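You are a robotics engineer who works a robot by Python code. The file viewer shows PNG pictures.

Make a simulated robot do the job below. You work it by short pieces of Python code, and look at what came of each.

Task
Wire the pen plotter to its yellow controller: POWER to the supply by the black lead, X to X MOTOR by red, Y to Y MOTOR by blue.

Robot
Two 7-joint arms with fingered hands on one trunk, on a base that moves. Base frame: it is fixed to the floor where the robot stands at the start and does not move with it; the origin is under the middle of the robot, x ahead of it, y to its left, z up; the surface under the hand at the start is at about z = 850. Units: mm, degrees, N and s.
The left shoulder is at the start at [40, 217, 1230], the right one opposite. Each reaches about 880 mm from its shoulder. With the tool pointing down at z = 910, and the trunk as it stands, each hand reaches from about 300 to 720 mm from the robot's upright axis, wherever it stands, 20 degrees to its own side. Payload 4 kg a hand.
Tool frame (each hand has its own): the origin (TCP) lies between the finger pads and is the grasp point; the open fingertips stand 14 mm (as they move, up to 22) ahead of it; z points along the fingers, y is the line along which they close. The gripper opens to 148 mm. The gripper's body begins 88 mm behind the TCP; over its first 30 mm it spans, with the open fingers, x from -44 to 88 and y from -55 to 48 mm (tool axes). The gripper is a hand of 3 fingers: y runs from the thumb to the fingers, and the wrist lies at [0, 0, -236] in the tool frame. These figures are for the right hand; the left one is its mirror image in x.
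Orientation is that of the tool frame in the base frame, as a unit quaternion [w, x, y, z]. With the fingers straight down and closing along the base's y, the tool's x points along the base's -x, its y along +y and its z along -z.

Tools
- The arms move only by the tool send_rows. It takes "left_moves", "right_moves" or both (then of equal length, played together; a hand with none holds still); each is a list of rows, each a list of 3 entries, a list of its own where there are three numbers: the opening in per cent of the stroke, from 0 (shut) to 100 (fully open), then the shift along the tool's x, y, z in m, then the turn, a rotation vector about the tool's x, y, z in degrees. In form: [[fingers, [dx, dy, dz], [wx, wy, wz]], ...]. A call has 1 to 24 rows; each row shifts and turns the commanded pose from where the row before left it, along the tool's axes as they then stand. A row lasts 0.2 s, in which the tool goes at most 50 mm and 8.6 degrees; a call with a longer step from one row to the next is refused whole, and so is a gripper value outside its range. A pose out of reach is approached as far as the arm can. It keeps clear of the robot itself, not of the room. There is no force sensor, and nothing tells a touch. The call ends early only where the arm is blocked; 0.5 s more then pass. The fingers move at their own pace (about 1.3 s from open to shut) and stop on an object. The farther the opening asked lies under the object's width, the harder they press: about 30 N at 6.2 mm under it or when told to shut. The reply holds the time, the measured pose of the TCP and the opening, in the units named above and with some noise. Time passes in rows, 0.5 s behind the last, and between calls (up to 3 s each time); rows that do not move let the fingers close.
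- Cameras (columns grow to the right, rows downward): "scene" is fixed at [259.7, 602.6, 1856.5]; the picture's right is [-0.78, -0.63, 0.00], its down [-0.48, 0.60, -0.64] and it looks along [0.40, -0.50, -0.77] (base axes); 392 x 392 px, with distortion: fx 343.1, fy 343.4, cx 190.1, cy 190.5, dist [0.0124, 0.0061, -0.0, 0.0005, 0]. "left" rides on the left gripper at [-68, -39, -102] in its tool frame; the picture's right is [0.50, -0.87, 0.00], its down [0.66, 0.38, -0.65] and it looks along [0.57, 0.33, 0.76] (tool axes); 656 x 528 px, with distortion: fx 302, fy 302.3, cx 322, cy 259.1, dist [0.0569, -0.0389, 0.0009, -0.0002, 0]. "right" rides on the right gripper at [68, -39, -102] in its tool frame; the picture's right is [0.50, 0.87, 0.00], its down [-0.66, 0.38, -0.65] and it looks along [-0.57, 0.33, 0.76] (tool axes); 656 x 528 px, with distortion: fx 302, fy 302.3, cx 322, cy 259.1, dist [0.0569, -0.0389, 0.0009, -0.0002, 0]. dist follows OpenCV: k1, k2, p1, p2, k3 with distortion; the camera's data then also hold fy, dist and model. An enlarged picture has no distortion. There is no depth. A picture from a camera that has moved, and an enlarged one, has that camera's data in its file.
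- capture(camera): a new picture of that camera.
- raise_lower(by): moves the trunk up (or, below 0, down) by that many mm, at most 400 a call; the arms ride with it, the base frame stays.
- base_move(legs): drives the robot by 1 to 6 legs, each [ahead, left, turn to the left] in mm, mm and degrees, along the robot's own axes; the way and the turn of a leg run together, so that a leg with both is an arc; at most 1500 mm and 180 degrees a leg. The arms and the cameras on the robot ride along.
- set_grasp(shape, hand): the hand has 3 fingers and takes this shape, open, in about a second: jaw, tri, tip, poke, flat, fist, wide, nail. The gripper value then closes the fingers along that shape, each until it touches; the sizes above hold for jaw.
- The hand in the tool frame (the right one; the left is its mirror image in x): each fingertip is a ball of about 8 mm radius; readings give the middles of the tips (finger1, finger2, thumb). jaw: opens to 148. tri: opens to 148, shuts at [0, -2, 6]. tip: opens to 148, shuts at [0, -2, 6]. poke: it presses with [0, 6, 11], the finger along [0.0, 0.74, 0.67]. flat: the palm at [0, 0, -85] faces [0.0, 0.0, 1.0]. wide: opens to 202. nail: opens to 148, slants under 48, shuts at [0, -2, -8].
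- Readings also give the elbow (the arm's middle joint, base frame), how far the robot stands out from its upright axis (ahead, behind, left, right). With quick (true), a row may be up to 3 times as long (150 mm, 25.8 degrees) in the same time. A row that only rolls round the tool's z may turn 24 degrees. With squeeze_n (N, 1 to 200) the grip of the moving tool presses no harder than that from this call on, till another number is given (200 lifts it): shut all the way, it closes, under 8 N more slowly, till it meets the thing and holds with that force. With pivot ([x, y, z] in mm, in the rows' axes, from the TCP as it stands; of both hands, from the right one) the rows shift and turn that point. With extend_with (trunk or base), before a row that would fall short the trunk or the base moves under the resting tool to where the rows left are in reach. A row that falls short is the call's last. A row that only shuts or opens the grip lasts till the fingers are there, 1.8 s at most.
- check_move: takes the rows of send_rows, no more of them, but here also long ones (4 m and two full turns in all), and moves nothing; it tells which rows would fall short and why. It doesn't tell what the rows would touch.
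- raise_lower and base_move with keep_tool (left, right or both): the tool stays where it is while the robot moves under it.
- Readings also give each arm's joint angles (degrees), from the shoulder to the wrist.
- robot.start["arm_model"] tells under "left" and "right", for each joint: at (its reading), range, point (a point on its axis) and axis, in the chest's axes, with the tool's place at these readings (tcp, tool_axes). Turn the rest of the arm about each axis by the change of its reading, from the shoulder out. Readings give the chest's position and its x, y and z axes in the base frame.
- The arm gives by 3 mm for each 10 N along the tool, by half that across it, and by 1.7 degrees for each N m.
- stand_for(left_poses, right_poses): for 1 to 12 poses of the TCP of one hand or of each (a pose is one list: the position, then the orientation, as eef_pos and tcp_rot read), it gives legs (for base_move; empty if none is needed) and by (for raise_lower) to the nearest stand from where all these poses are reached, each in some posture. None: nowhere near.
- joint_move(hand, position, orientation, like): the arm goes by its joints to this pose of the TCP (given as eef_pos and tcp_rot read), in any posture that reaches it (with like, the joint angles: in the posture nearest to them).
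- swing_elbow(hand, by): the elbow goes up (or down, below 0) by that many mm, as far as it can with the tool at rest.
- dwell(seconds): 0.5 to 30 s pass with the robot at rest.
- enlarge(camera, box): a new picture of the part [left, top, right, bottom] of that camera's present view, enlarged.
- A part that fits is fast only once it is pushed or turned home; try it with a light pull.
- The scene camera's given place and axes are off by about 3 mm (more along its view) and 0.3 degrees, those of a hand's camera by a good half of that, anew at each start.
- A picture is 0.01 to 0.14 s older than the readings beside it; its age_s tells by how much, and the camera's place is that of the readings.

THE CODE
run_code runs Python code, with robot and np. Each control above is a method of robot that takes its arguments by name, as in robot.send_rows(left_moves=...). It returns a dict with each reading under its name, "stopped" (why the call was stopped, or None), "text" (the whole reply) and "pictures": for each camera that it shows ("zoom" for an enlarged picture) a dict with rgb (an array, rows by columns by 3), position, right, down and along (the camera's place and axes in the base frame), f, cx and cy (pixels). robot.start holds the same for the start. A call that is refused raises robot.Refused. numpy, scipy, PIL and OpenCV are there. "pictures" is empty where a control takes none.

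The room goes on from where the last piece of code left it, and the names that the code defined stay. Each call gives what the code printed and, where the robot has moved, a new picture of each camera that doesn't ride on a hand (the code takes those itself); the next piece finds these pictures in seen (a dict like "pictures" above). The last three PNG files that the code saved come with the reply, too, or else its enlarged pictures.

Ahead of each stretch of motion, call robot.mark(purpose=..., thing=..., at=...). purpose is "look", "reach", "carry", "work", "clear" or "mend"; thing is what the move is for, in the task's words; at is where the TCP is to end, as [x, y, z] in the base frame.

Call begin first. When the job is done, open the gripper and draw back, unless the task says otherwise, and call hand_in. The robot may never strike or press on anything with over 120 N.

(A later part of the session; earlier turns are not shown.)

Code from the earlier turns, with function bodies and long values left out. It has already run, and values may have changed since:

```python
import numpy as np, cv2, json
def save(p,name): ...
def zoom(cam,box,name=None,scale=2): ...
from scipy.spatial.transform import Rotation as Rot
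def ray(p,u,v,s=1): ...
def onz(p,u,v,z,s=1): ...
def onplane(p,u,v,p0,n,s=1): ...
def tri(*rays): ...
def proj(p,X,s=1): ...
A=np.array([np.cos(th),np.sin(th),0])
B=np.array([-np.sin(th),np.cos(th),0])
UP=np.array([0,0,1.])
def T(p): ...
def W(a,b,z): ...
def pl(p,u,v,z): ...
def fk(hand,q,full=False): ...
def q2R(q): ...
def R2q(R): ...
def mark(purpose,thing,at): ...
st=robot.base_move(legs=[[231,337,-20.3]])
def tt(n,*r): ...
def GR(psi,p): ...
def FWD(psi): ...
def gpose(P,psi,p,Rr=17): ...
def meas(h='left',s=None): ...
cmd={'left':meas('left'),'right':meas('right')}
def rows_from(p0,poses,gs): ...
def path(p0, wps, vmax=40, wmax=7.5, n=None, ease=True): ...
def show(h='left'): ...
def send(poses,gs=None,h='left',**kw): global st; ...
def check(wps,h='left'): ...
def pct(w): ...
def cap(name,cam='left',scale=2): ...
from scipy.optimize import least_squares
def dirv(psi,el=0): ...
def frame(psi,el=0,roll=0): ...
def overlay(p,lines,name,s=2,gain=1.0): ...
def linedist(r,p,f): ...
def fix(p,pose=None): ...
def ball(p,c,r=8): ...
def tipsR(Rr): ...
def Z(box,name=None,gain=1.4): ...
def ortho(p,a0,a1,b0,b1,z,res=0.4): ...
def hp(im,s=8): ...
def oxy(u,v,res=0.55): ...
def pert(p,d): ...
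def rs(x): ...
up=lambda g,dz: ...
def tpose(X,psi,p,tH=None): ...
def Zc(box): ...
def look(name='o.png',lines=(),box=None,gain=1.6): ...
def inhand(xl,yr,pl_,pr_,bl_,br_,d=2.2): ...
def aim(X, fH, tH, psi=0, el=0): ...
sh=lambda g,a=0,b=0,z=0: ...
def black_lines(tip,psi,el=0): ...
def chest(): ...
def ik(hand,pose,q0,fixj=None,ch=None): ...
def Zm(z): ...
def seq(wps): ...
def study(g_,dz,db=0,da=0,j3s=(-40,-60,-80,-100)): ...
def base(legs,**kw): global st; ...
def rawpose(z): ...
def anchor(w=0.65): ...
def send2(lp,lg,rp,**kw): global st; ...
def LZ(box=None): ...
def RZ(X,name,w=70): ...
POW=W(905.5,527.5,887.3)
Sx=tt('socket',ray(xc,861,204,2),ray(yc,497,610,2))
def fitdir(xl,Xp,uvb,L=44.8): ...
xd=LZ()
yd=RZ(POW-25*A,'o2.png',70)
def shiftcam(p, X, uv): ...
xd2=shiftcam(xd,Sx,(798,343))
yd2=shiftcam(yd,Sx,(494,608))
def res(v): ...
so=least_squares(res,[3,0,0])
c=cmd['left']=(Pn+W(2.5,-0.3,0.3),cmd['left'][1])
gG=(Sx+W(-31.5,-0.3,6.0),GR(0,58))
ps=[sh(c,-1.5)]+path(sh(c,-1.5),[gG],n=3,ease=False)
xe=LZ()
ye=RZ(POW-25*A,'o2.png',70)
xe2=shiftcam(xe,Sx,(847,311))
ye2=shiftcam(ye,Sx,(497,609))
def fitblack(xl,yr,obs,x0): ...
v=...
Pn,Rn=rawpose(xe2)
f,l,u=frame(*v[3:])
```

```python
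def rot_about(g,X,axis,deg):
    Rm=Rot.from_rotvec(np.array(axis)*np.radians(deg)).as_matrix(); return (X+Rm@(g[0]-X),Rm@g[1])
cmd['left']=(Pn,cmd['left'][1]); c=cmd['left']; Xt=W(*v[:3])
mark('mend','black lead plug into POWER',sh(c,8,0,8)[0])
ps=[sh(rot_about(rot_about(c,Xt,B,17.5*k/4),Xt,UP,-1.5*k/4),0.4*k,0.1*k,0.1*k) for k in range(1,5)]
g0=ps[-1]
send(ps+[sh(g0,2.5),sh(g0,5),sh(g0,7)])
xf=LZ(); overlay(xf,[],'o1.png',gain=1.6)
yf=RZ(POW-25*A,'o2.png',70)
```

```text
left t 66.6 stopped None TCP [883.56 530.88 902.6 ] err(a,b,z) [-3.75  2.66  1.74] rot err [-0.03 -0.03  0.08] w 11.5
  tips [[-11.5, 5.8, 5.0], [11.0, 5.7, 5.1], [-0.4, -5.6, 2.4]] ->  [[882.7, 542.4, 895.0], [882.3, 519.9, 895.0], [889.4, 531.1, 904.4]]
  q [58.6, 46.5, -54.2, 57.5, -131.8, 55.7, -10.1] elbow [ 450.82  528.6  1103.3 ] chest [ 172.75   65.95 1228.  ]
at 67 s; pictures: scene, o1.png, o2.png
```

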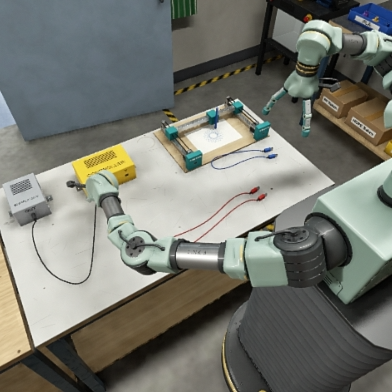

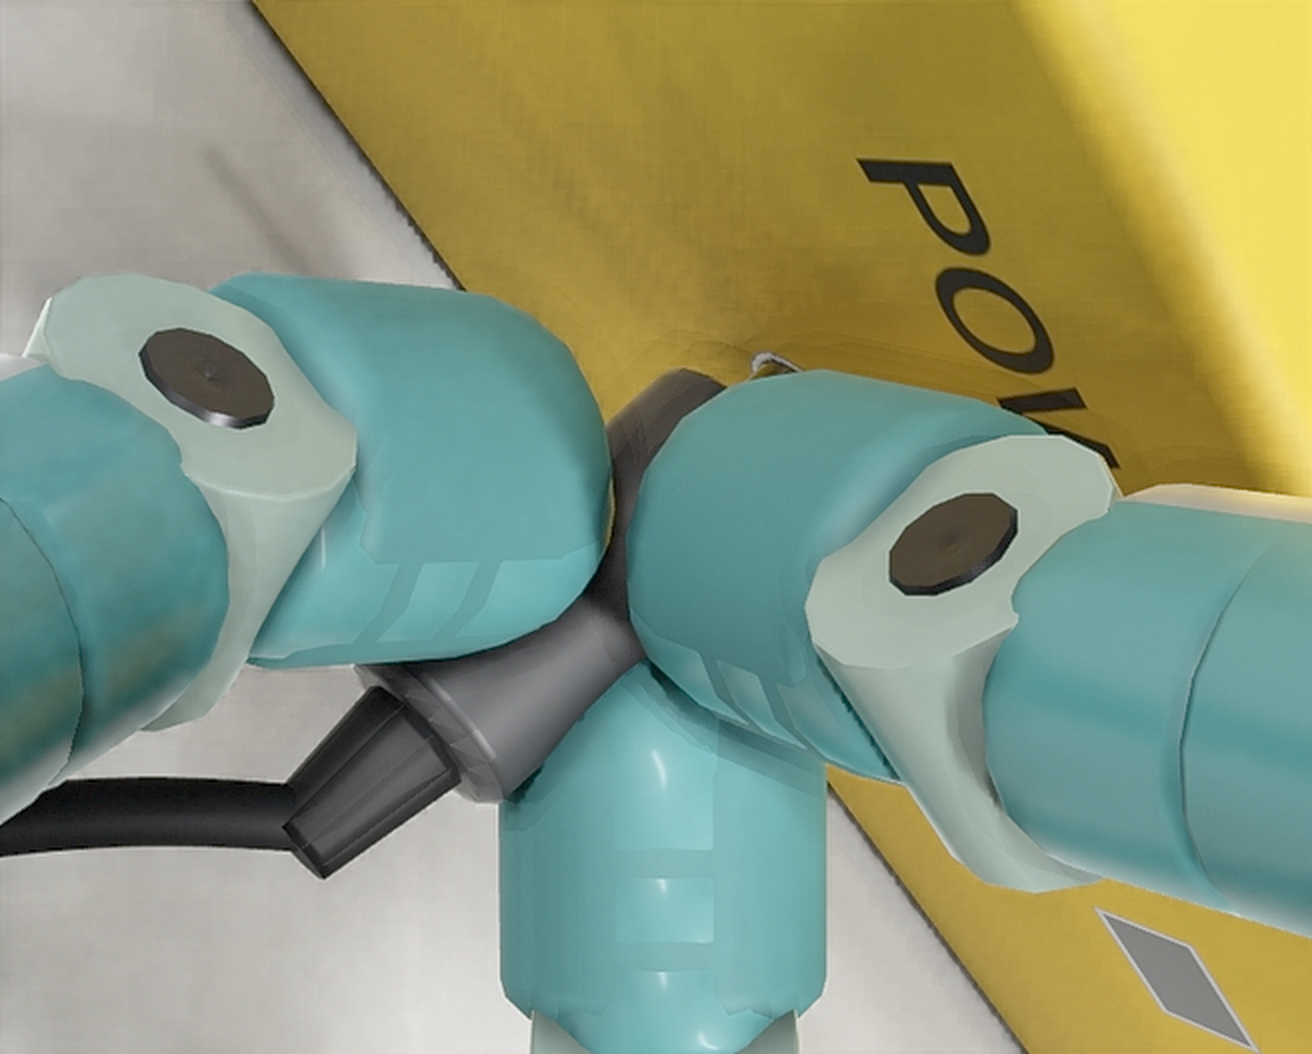

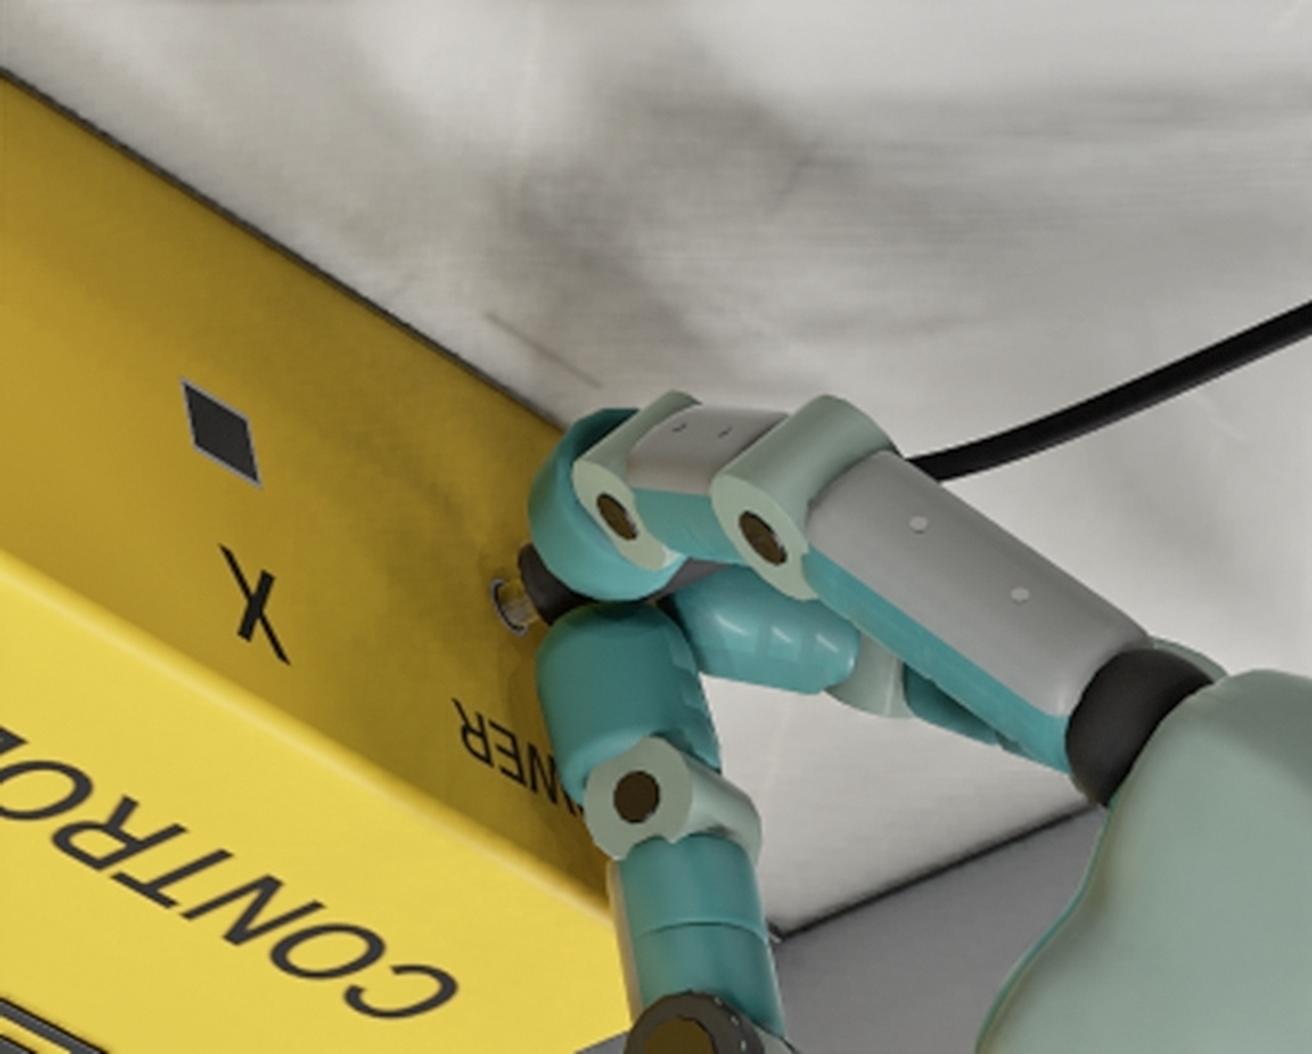

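```python
xf2=shiftcam(xf,Sx,(790,388)); yf2=shiftcam(yf,Sx,(511,606))
def res(v):
    f=dirv(v[1],v[2]); tip=Sx+v[0]*f; out=list((proj(xf2,tip-47*f,2)[0]-[305,851])/18)
    out+=list((proj(yf2,tip-10.8*f,2)[0]-[549,588])/7); return out
so=least_squares(res,[3,0,0]); print(so.x,so.fun); f,l,u=frame(*so.x[1:]); tip=Sx+so.x[0]*f
overlay(xf2,black_lines(tip,*so.x[1:]),'o1.png',gain=1.6); overlay(yf2,black_lines(tip,*so.x[1:]),'o2.png',gain=1.6)
Pn,Rn=rawpose(xf2); print(T(Pn))
for t in st['left_fingertips']:
    d=Pn+Rn@np.array(t)-tip; print(round(d@f,1),round(d@l,1),round(d@u,1))
```

```text
[ 4.32 -1.9   3.16] [ 0.35 -0.31  0.28 -0.39]
[883.77 529.84 902.22]
-29.4 13.0 10.0
-29.0 -9.5 10.0
-21.8 2.0 19.0
at 67 s; pictures: o1.png, o2.png
```

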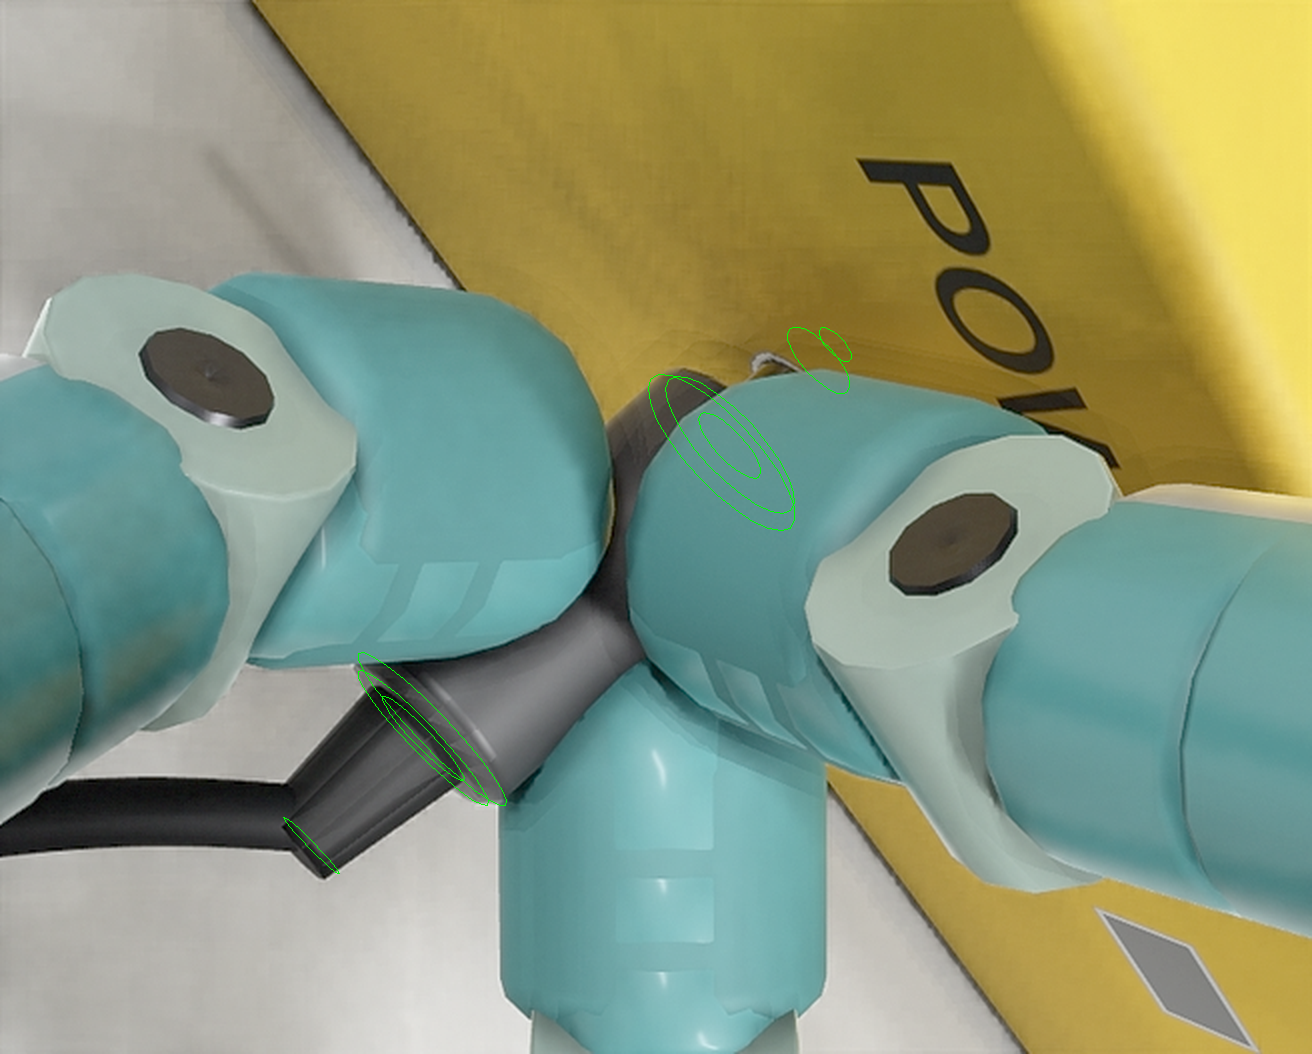

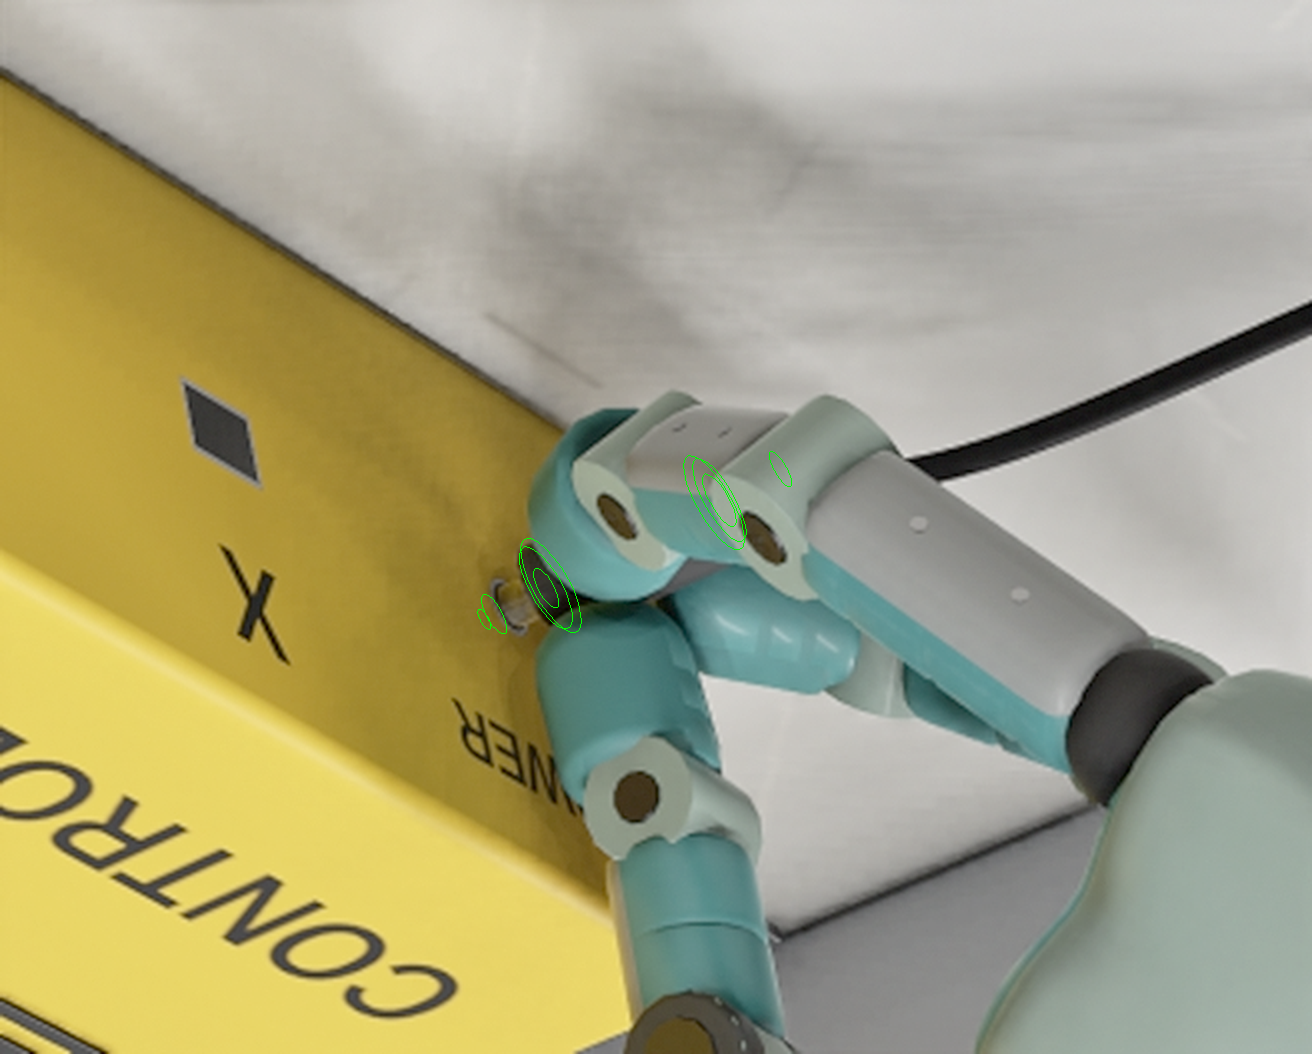

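```python
c=cmd['left']
mark('work','black lead plug into POWER',sh(c,6)[0])
send([sh(c,2.5,-1,0.3),sh(c,5,-1.5,0.5),sh(c,6.5,-1.5,0.5)])
xg=LZ(); overlay(xg,[],'o1.png',gain=1.6)
yg=RZ(POW-25*A,'o2.png',70)
```

```text
left t 67.7 stopped None TCP [891.37 528.55 902.9 ] err(a,b,z) [-2.45  1.83  1.54] rot err [ 0.04 -0.12  0.18] w 9.7
  tips [[-11.9, 5.2, 4.3], [9.4, 4.9, 5.3], [0.1, -4.3, 1.8]] ->  [[890.5, 540.5, 896.3], [890.9, 519.2, 895.7], [895.8, 528.4, 904.3]]
  q [59.6, 45.2, -54.3, 55.1, -131.4, 55.5, -11.4] elbow [ 455.06  521.21 1105.2 ] chest [ 173.     65.83 1228.1 ]
at 68 s; pictures: scene, o1.png, o2.png
```

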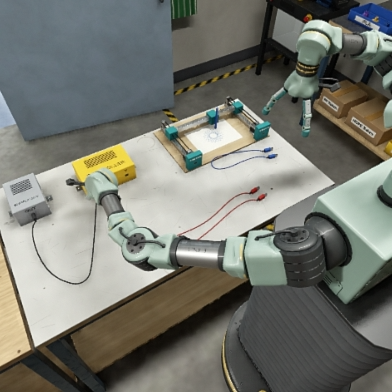

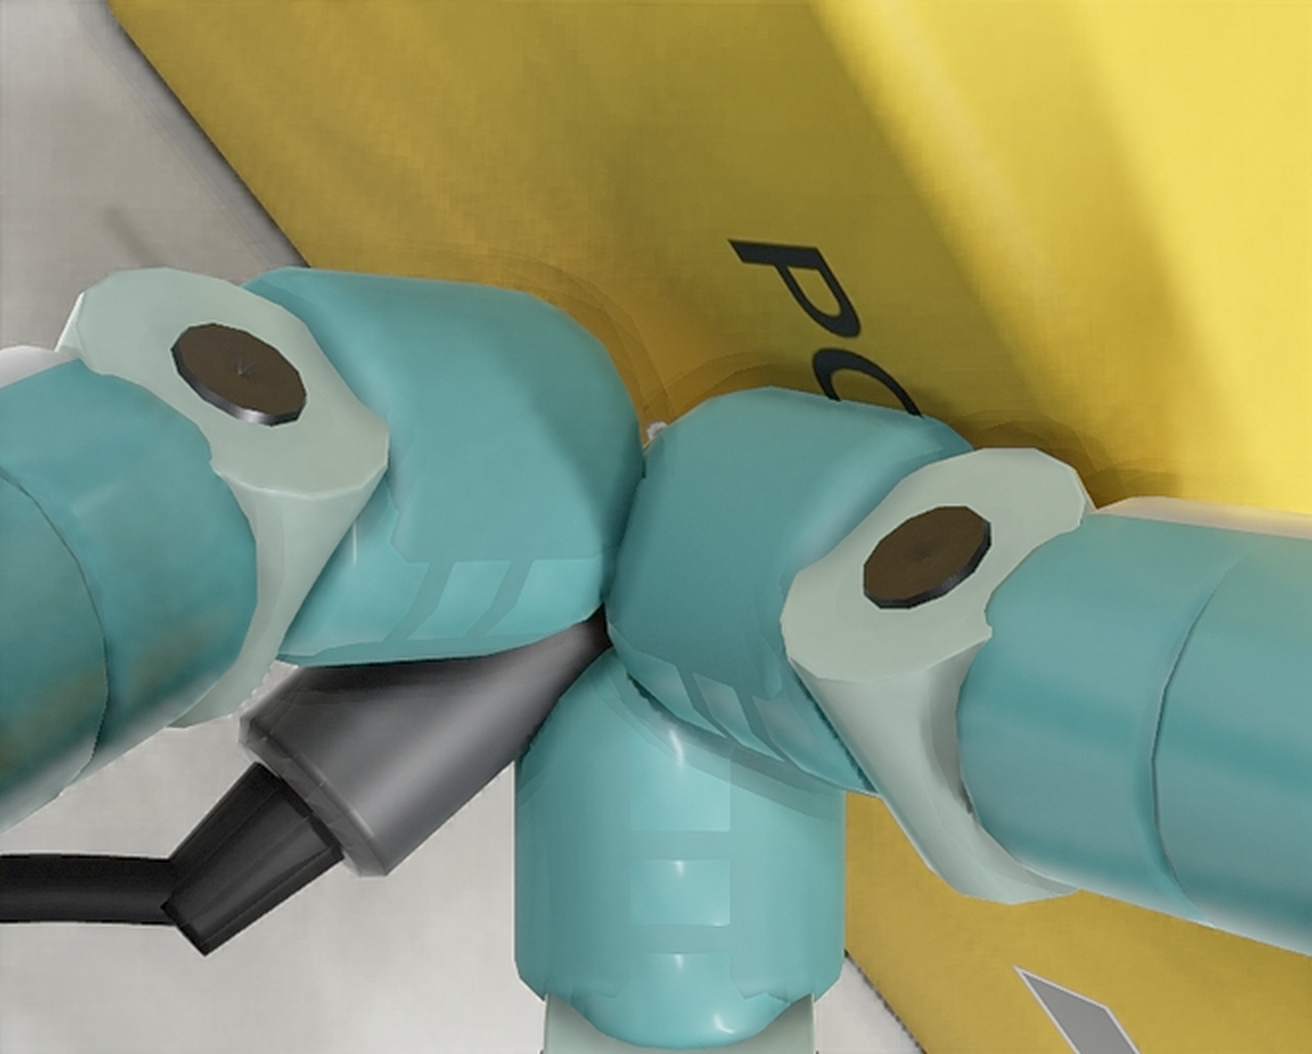

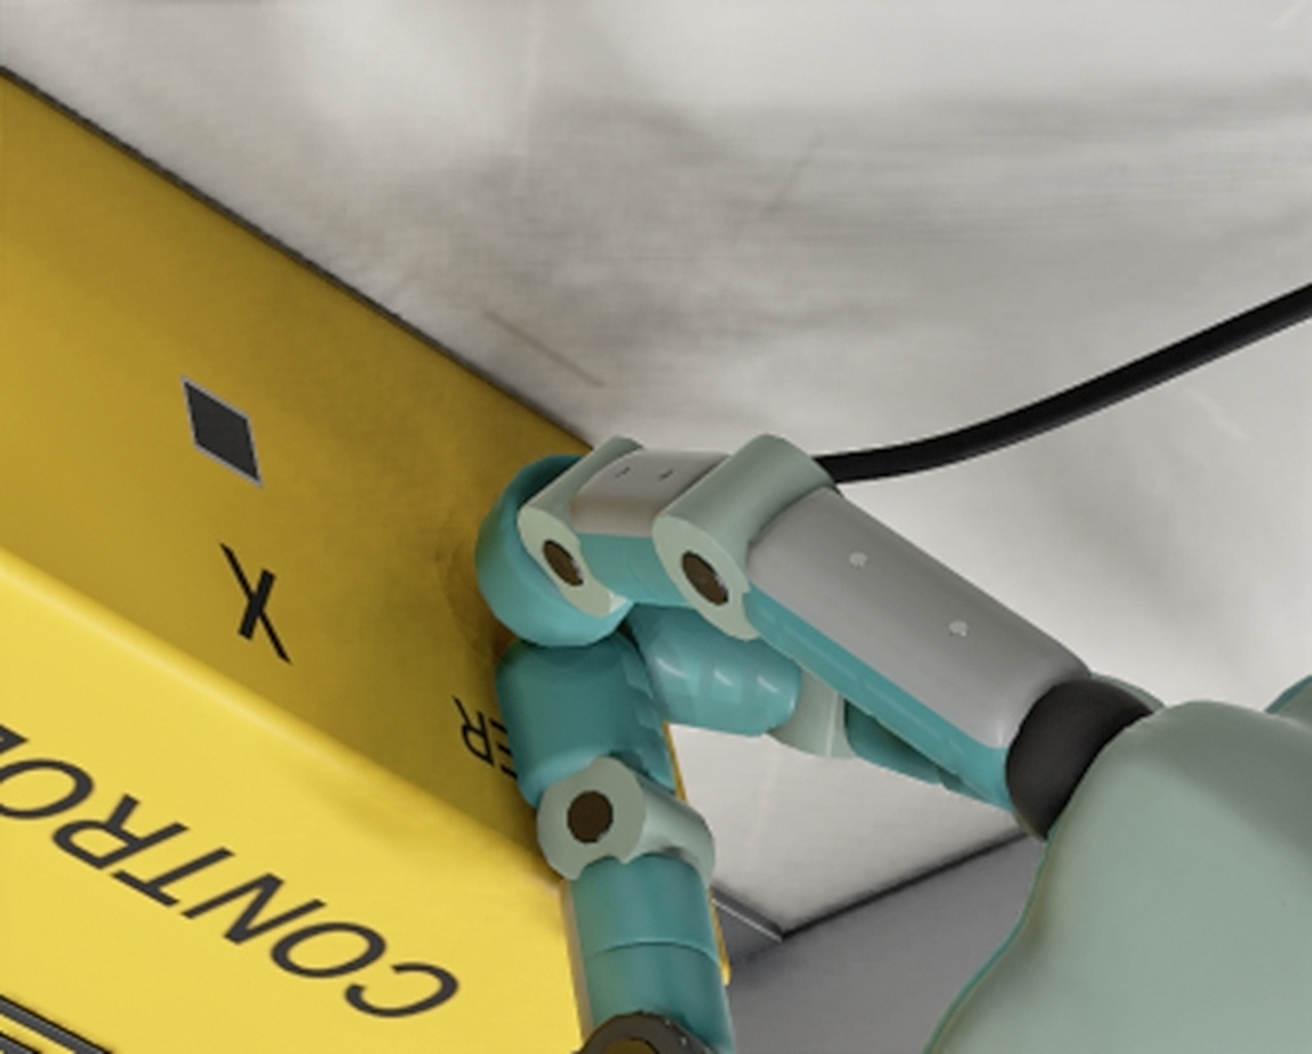

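```python
P,R=meas(); c=cmd['left']=(P+W(2.0,-0.8,-0.5),cmd['left'][1])
gG=gpose(Sx+W(-28.5,0,-2-2.5),0,60,14)
mark('mend','black lead plug in POWER',gG[0])
ps=[sh(c,-3,0,0.5)]+path(sh(c,-3,0,0.5),[gG],n=4,ease=False)
send(ps,pct(22)); anchor()
xh=LZ(); overlay(xh,[],'o1.png',gain=1.6)
yh=RZ(POW-25*A,'o2.png',70)
```

```text
left t 69.4 stopped None TCP [877.19 528.51 890.3 ] err(a,b,z) [-0.61  1.01 -0.25] rot err [-0.11  0.26  0.14] w 22.9
  tips [[-15.6, 8.9, 6.1], [17.5, 9.7, 6.6], [-0.1, -23.0, 7.0]] ->  [[877.9, 544.1, 879.5], [878.0, 511.0, 878.6], [894.8, 528.7, 906.6]]
  q [40.4, 48.8, -41.5, 69.4, -144.9, 31.0, 11.2] elbow [ 392.41  541.65 1048.8 ] chest [ 174.33   66.   1229.3 ]
at 69 s; pictures: scene, o1.png, o2.png
```

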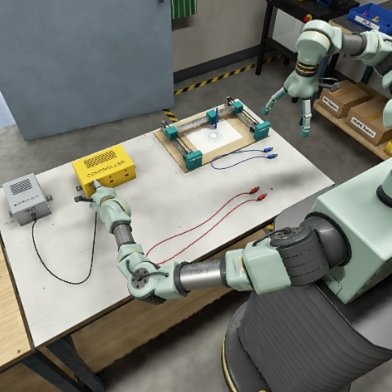

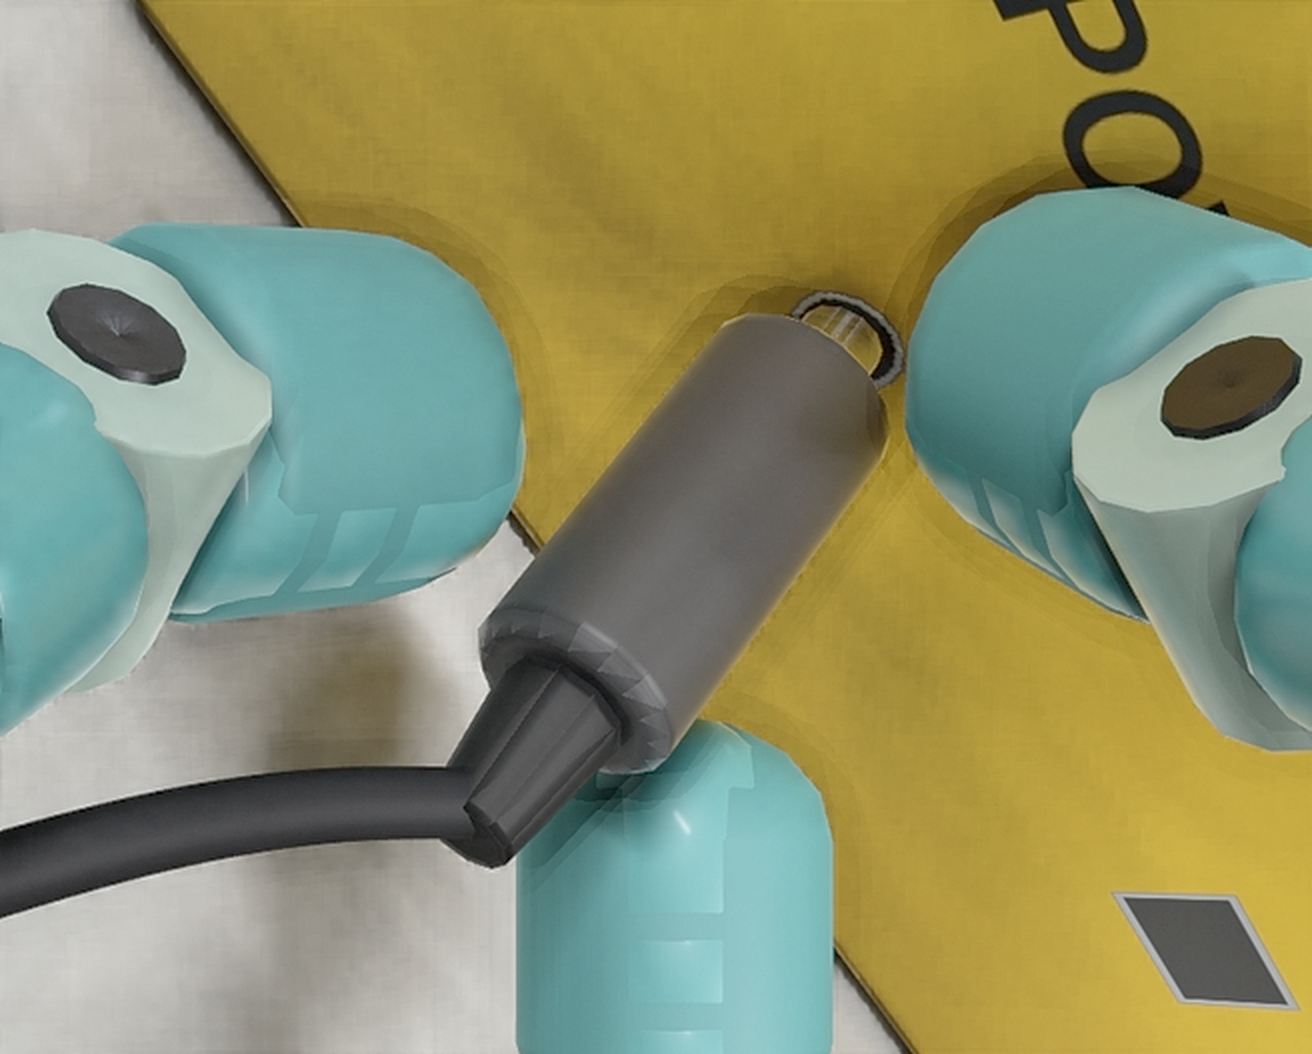

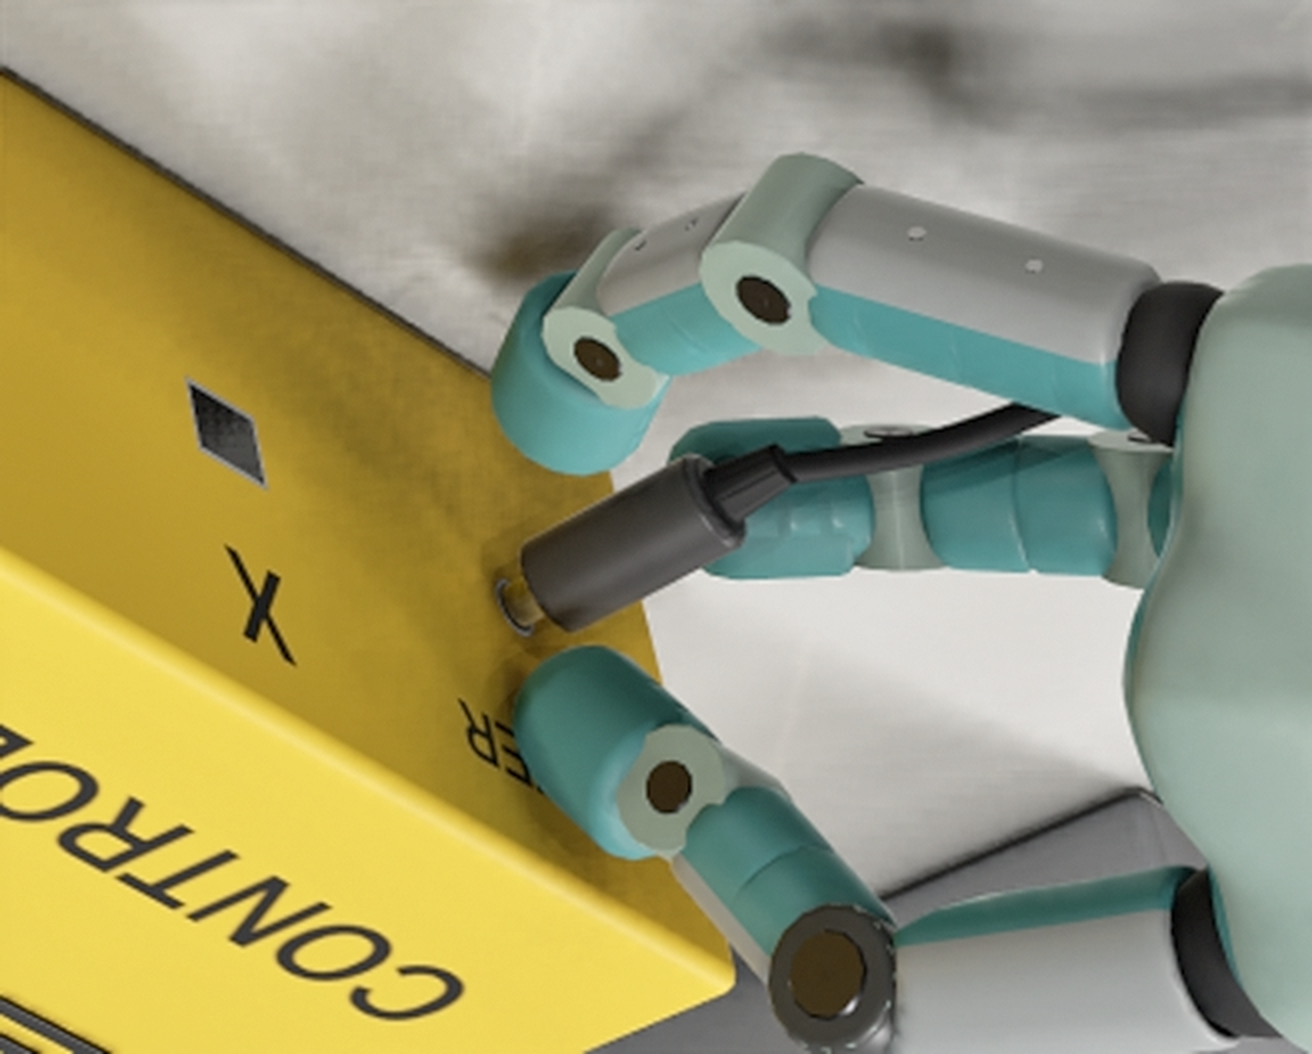

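```python
S2=tt('socket',ray(xh,849,340,2),ray(yh,517,606,2))
E=tt('boot',ray(xh,489,835,2),ray(yh,785,462,2)); d=T(S2-E); dep=47-np.linalg.norm(d); print(d,np.degrees(d[1:]/d[0]),dep)
f=(S2-E)/np.linalg.norm(d); Xg=E+13.5*f   # 4 mm ahead of the rear face
Pn,Rn=xh['cmd']; cmd['left']=(Pn,cmd['left'][1])
gG=gpose(Xg+W(0,0,-2.3),0,60,14); print(T(gG[0]-Pn))
lev=T(S2-Xg); print(lev)
gL=sh(gG,0.7,lev[1]-0.2,lev[2])
mark('work','black lead plug into POWER',sh(gL,6)[0])
send([gG,gG,gG,gG,gL],[pct(22),pct(4),pct(4),pct(4),pct(4)],squeeze_n=22)
xi=LZ(); overlay(xi,[],'o1.png',gain=1.6)
yi=RZ(POW-25*A,'o2.png',70)
```

```text
socket [906.58 528.49 887.21] [0.79, 0.79]
boot [864.18 529.48 883.96] [1.06, 1.06]
[42.4  -0.98  3.25] [-1.33  4.39] 4.462986078424763
[-1.27  0.7   1.63]
[28.94 -0.67  2.22]
left t 71.7 stopped None TCP [879.64 528.25 894.3 ] err(a,b,z) [ 3.   -0.05  0.32] rot err [-0.09  0.    0.04] w 10.7
  tips [[-10.9, 7.1, 6.5], [9.7, 5.2, 3.7], [0.5, -11.9, 4.3]] ->  [[881.7, 539.1, 884.9], [880.2, 518.5, 888.0], [889.3, 527.8, 902.5]]
  q [40.5, 48.9, -41.4, 69.6, -144.9, 31.1, 11.1] elbow [ 393.84  542.4  1047.7 ] chest [ 174.75   65.73 1229.3 ]
at 72 s; pictures: scene, o1.png, o2.png
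```

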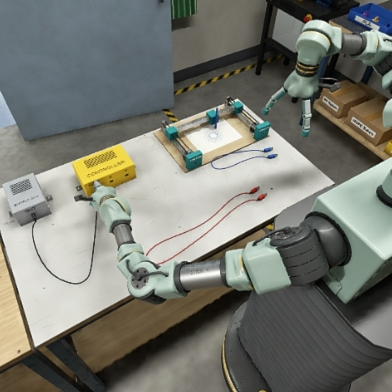

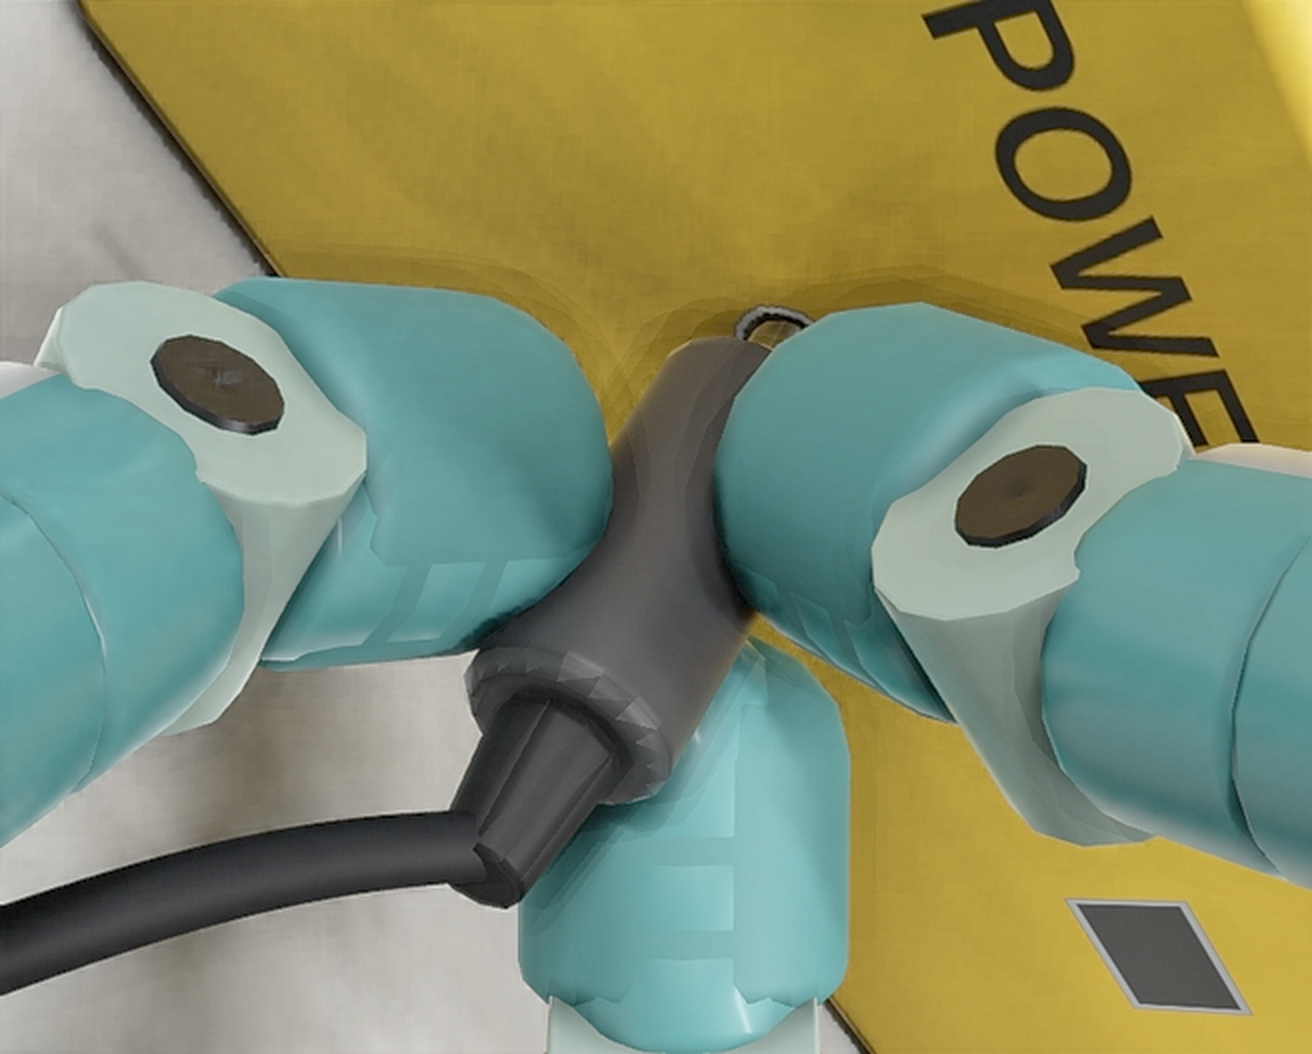

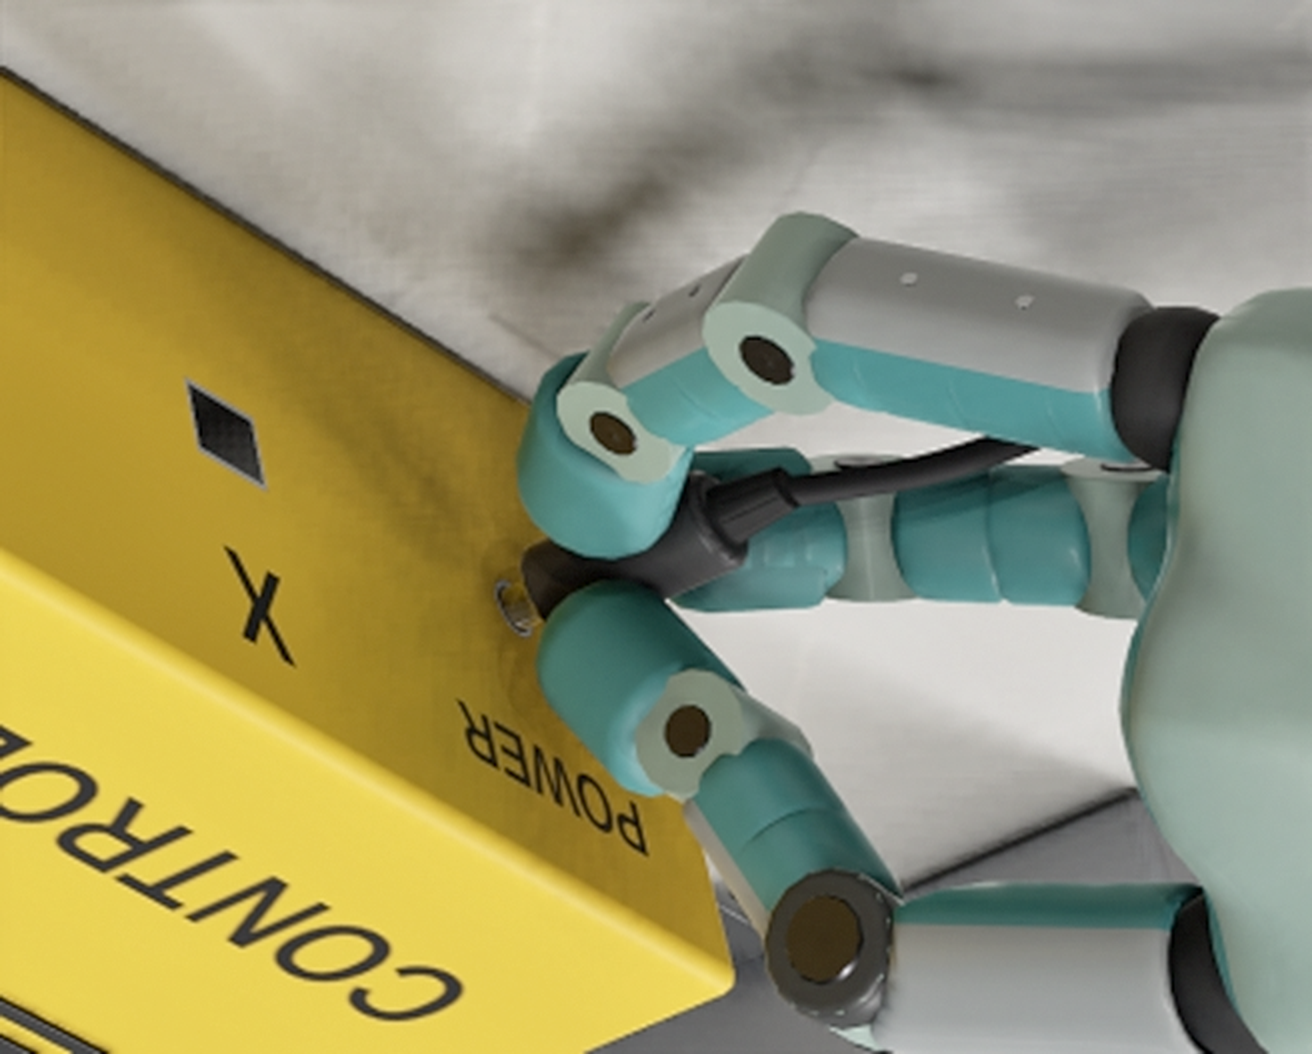

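```python
S2=tt('socket',ray(xi,787,354,2),ray(yi,516,606,2))
E=tt('boot',ray(xi,499,876,2),ray(yi,790,485,2)); d=T(S2-E); dep=47-np.linalg.norm(d); print(d,np.degrees(d[1:]/d[0]),dep)
c=sh(cmd['left'],0,0.6*(d[1]-0.3),0.6*d[2])
send([sh(c,2.5),sh(c,5),sh(c,7.5),sh(c,10),sh(c,12.5)],squeeze_n=26)
xj=LZ(); overlay(xj,[],'o1.png',gain=1.6)
yj=RZ(POW-25*A,'o2.png',70)
```

```text
socket [906.9  528.6  887.38] [1.17, 1.17]
boot [863.88 527.72 888.67] [1.69, 1.69]
[43.01  0.88 -1.29] [ 1.17 -1.72] 3.9587598759861606
left t 73.4 stopped None TCP [886.75 528.33 894.6 ] err(a,b,z) [-2.39 -0.31  1.4 ] rot err [-0.05 -0.03 -0.04] w 11.6
  tips [[-11.6, 8.9, 6.7], [8.5, 6.1, 4.0], [-0.2, -9.5, 4.6]] ->  [[888.1, 539.9, 883.5], [887.2, 519.8, 887.3], [895.5, 528.5, 900.5]]
  q [42.7, 47.5, -42.8, 66.2, -142.2, 30.2, 8.5] elbow [ 403.73  534.45 1050.7 ] chest [ 170.72   65.94 1229.2 ]
at 73 s; pictures: scene, o1.png, o2.png
```

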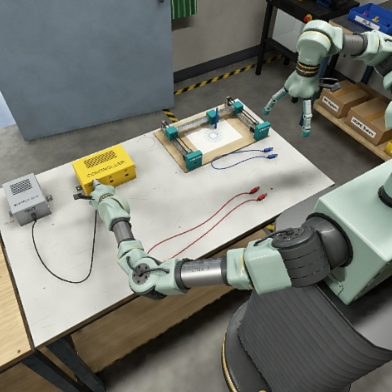

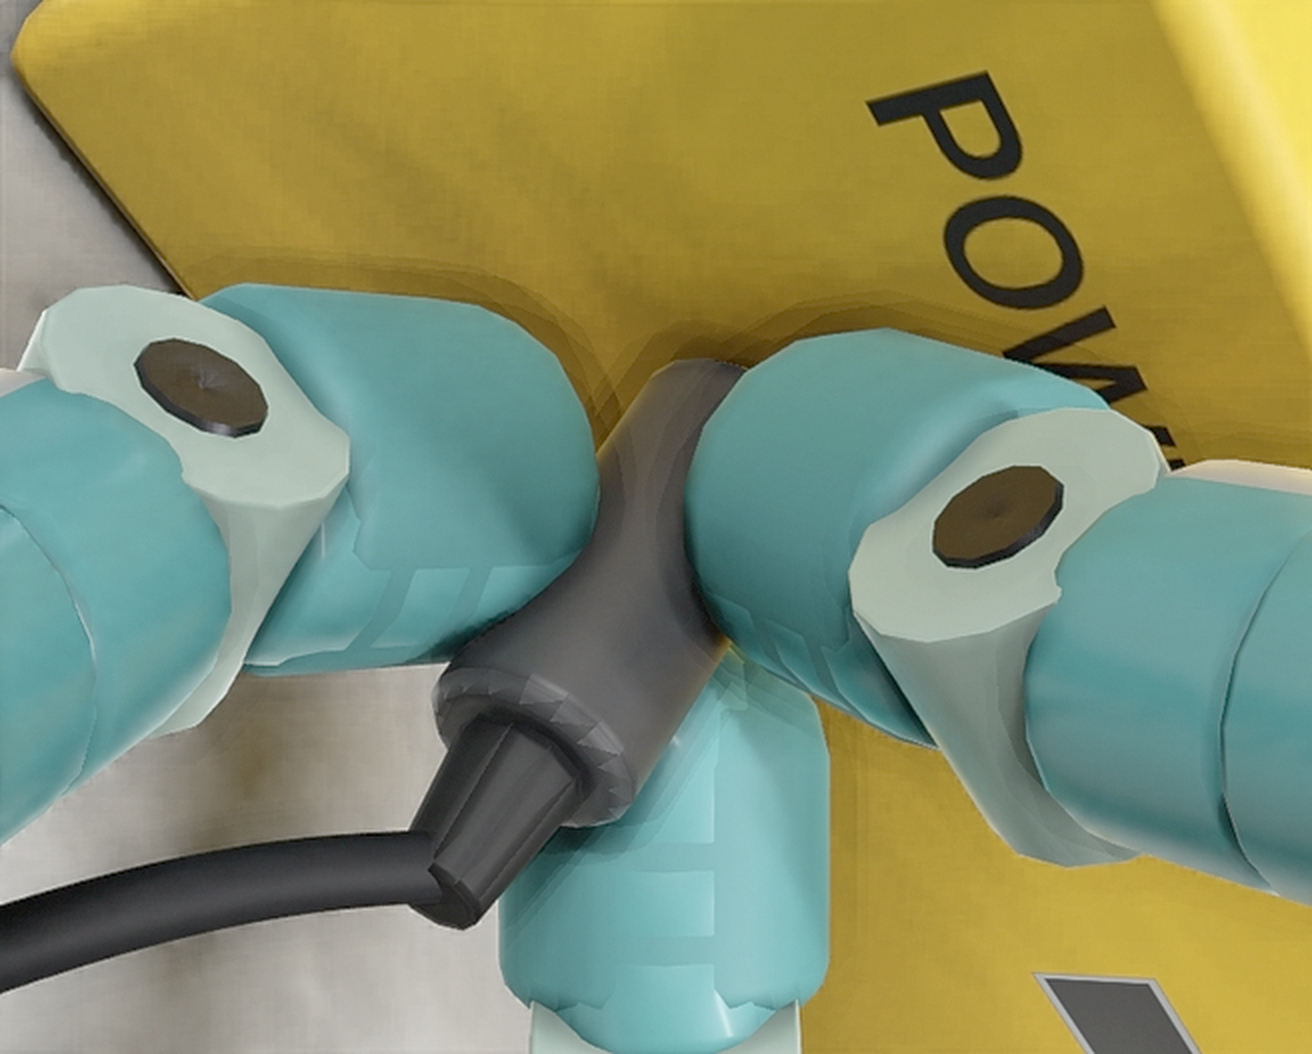

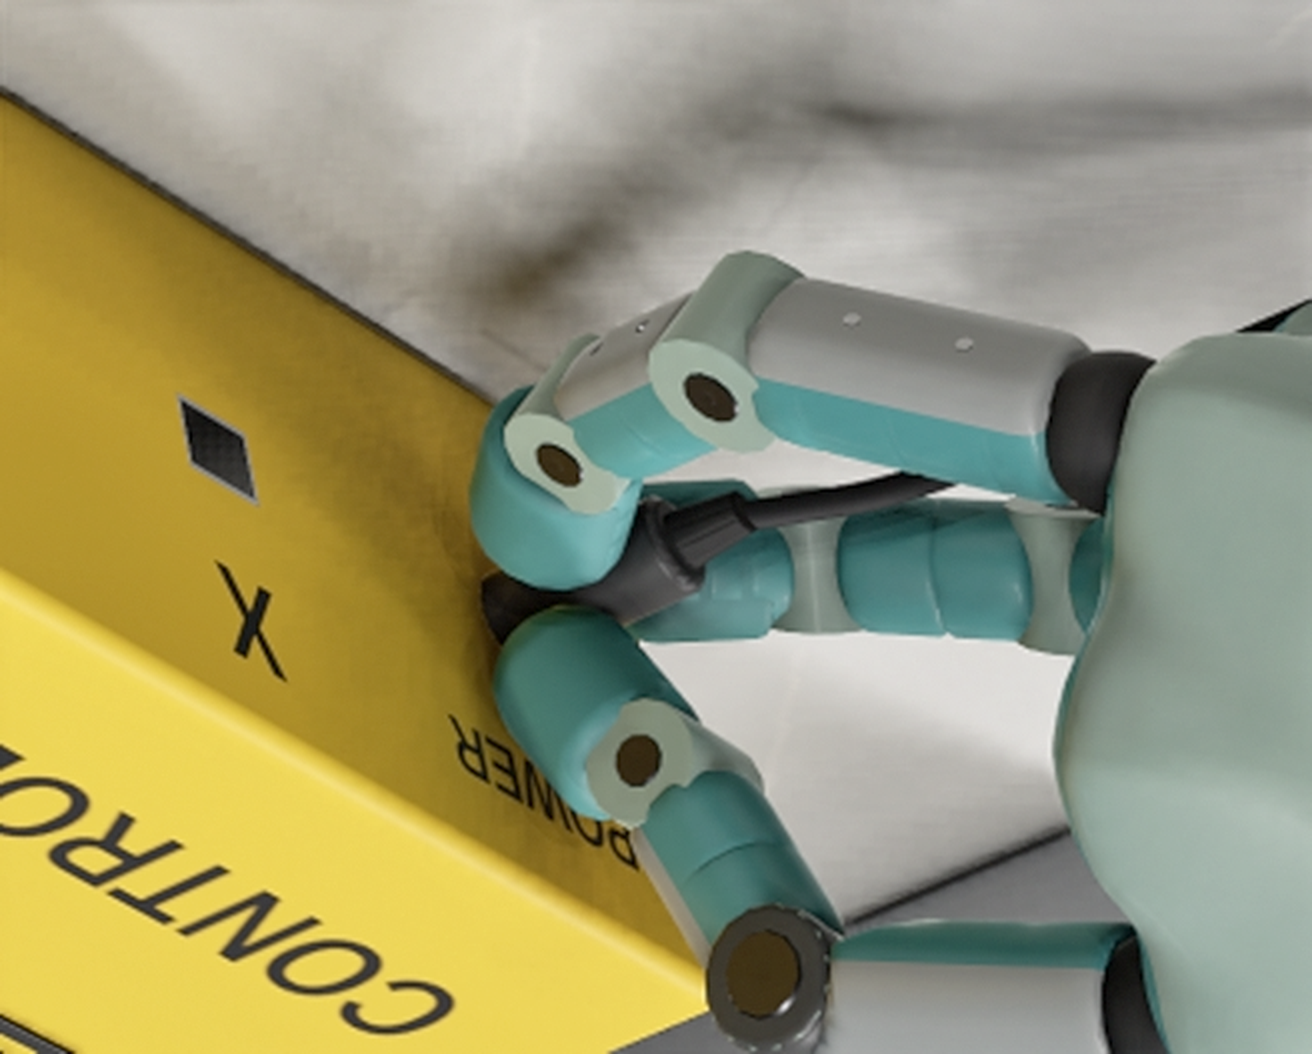

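```python
S2=tri(ray(xi,787,354,2),ray(yi,516,606,2))[0]
Pl=onplane(xi,922,17,S2,A,2); Xc=onplane(yi,187,378,S2,A,2)
xj2=shiftcam(xj,Pl,(866,102)); yj2=shiftcam(yj,Xc,(178,394))
Ei=tri(ray(xi,499,876,2),ray(yi,790,485,2))[0]
E=tt('boot',ray(xj2,455,896,2),ray(yj2,745,508,2)); d=T(S2-E); print(d,np.degrees(d[1:]/d[0]),47-np.linalg.norm(d))
xk=LZ([305,170,365,220]); overlay(xk,[],'o1.png',gain=2)
```

```text
boot [869.33 528.51 887.18] [1.69, 1.69]
[37.57  0.09  0.2 ] [0.13 0.31] 9.430213003168156
at 73 s; pictures: o1.png
```

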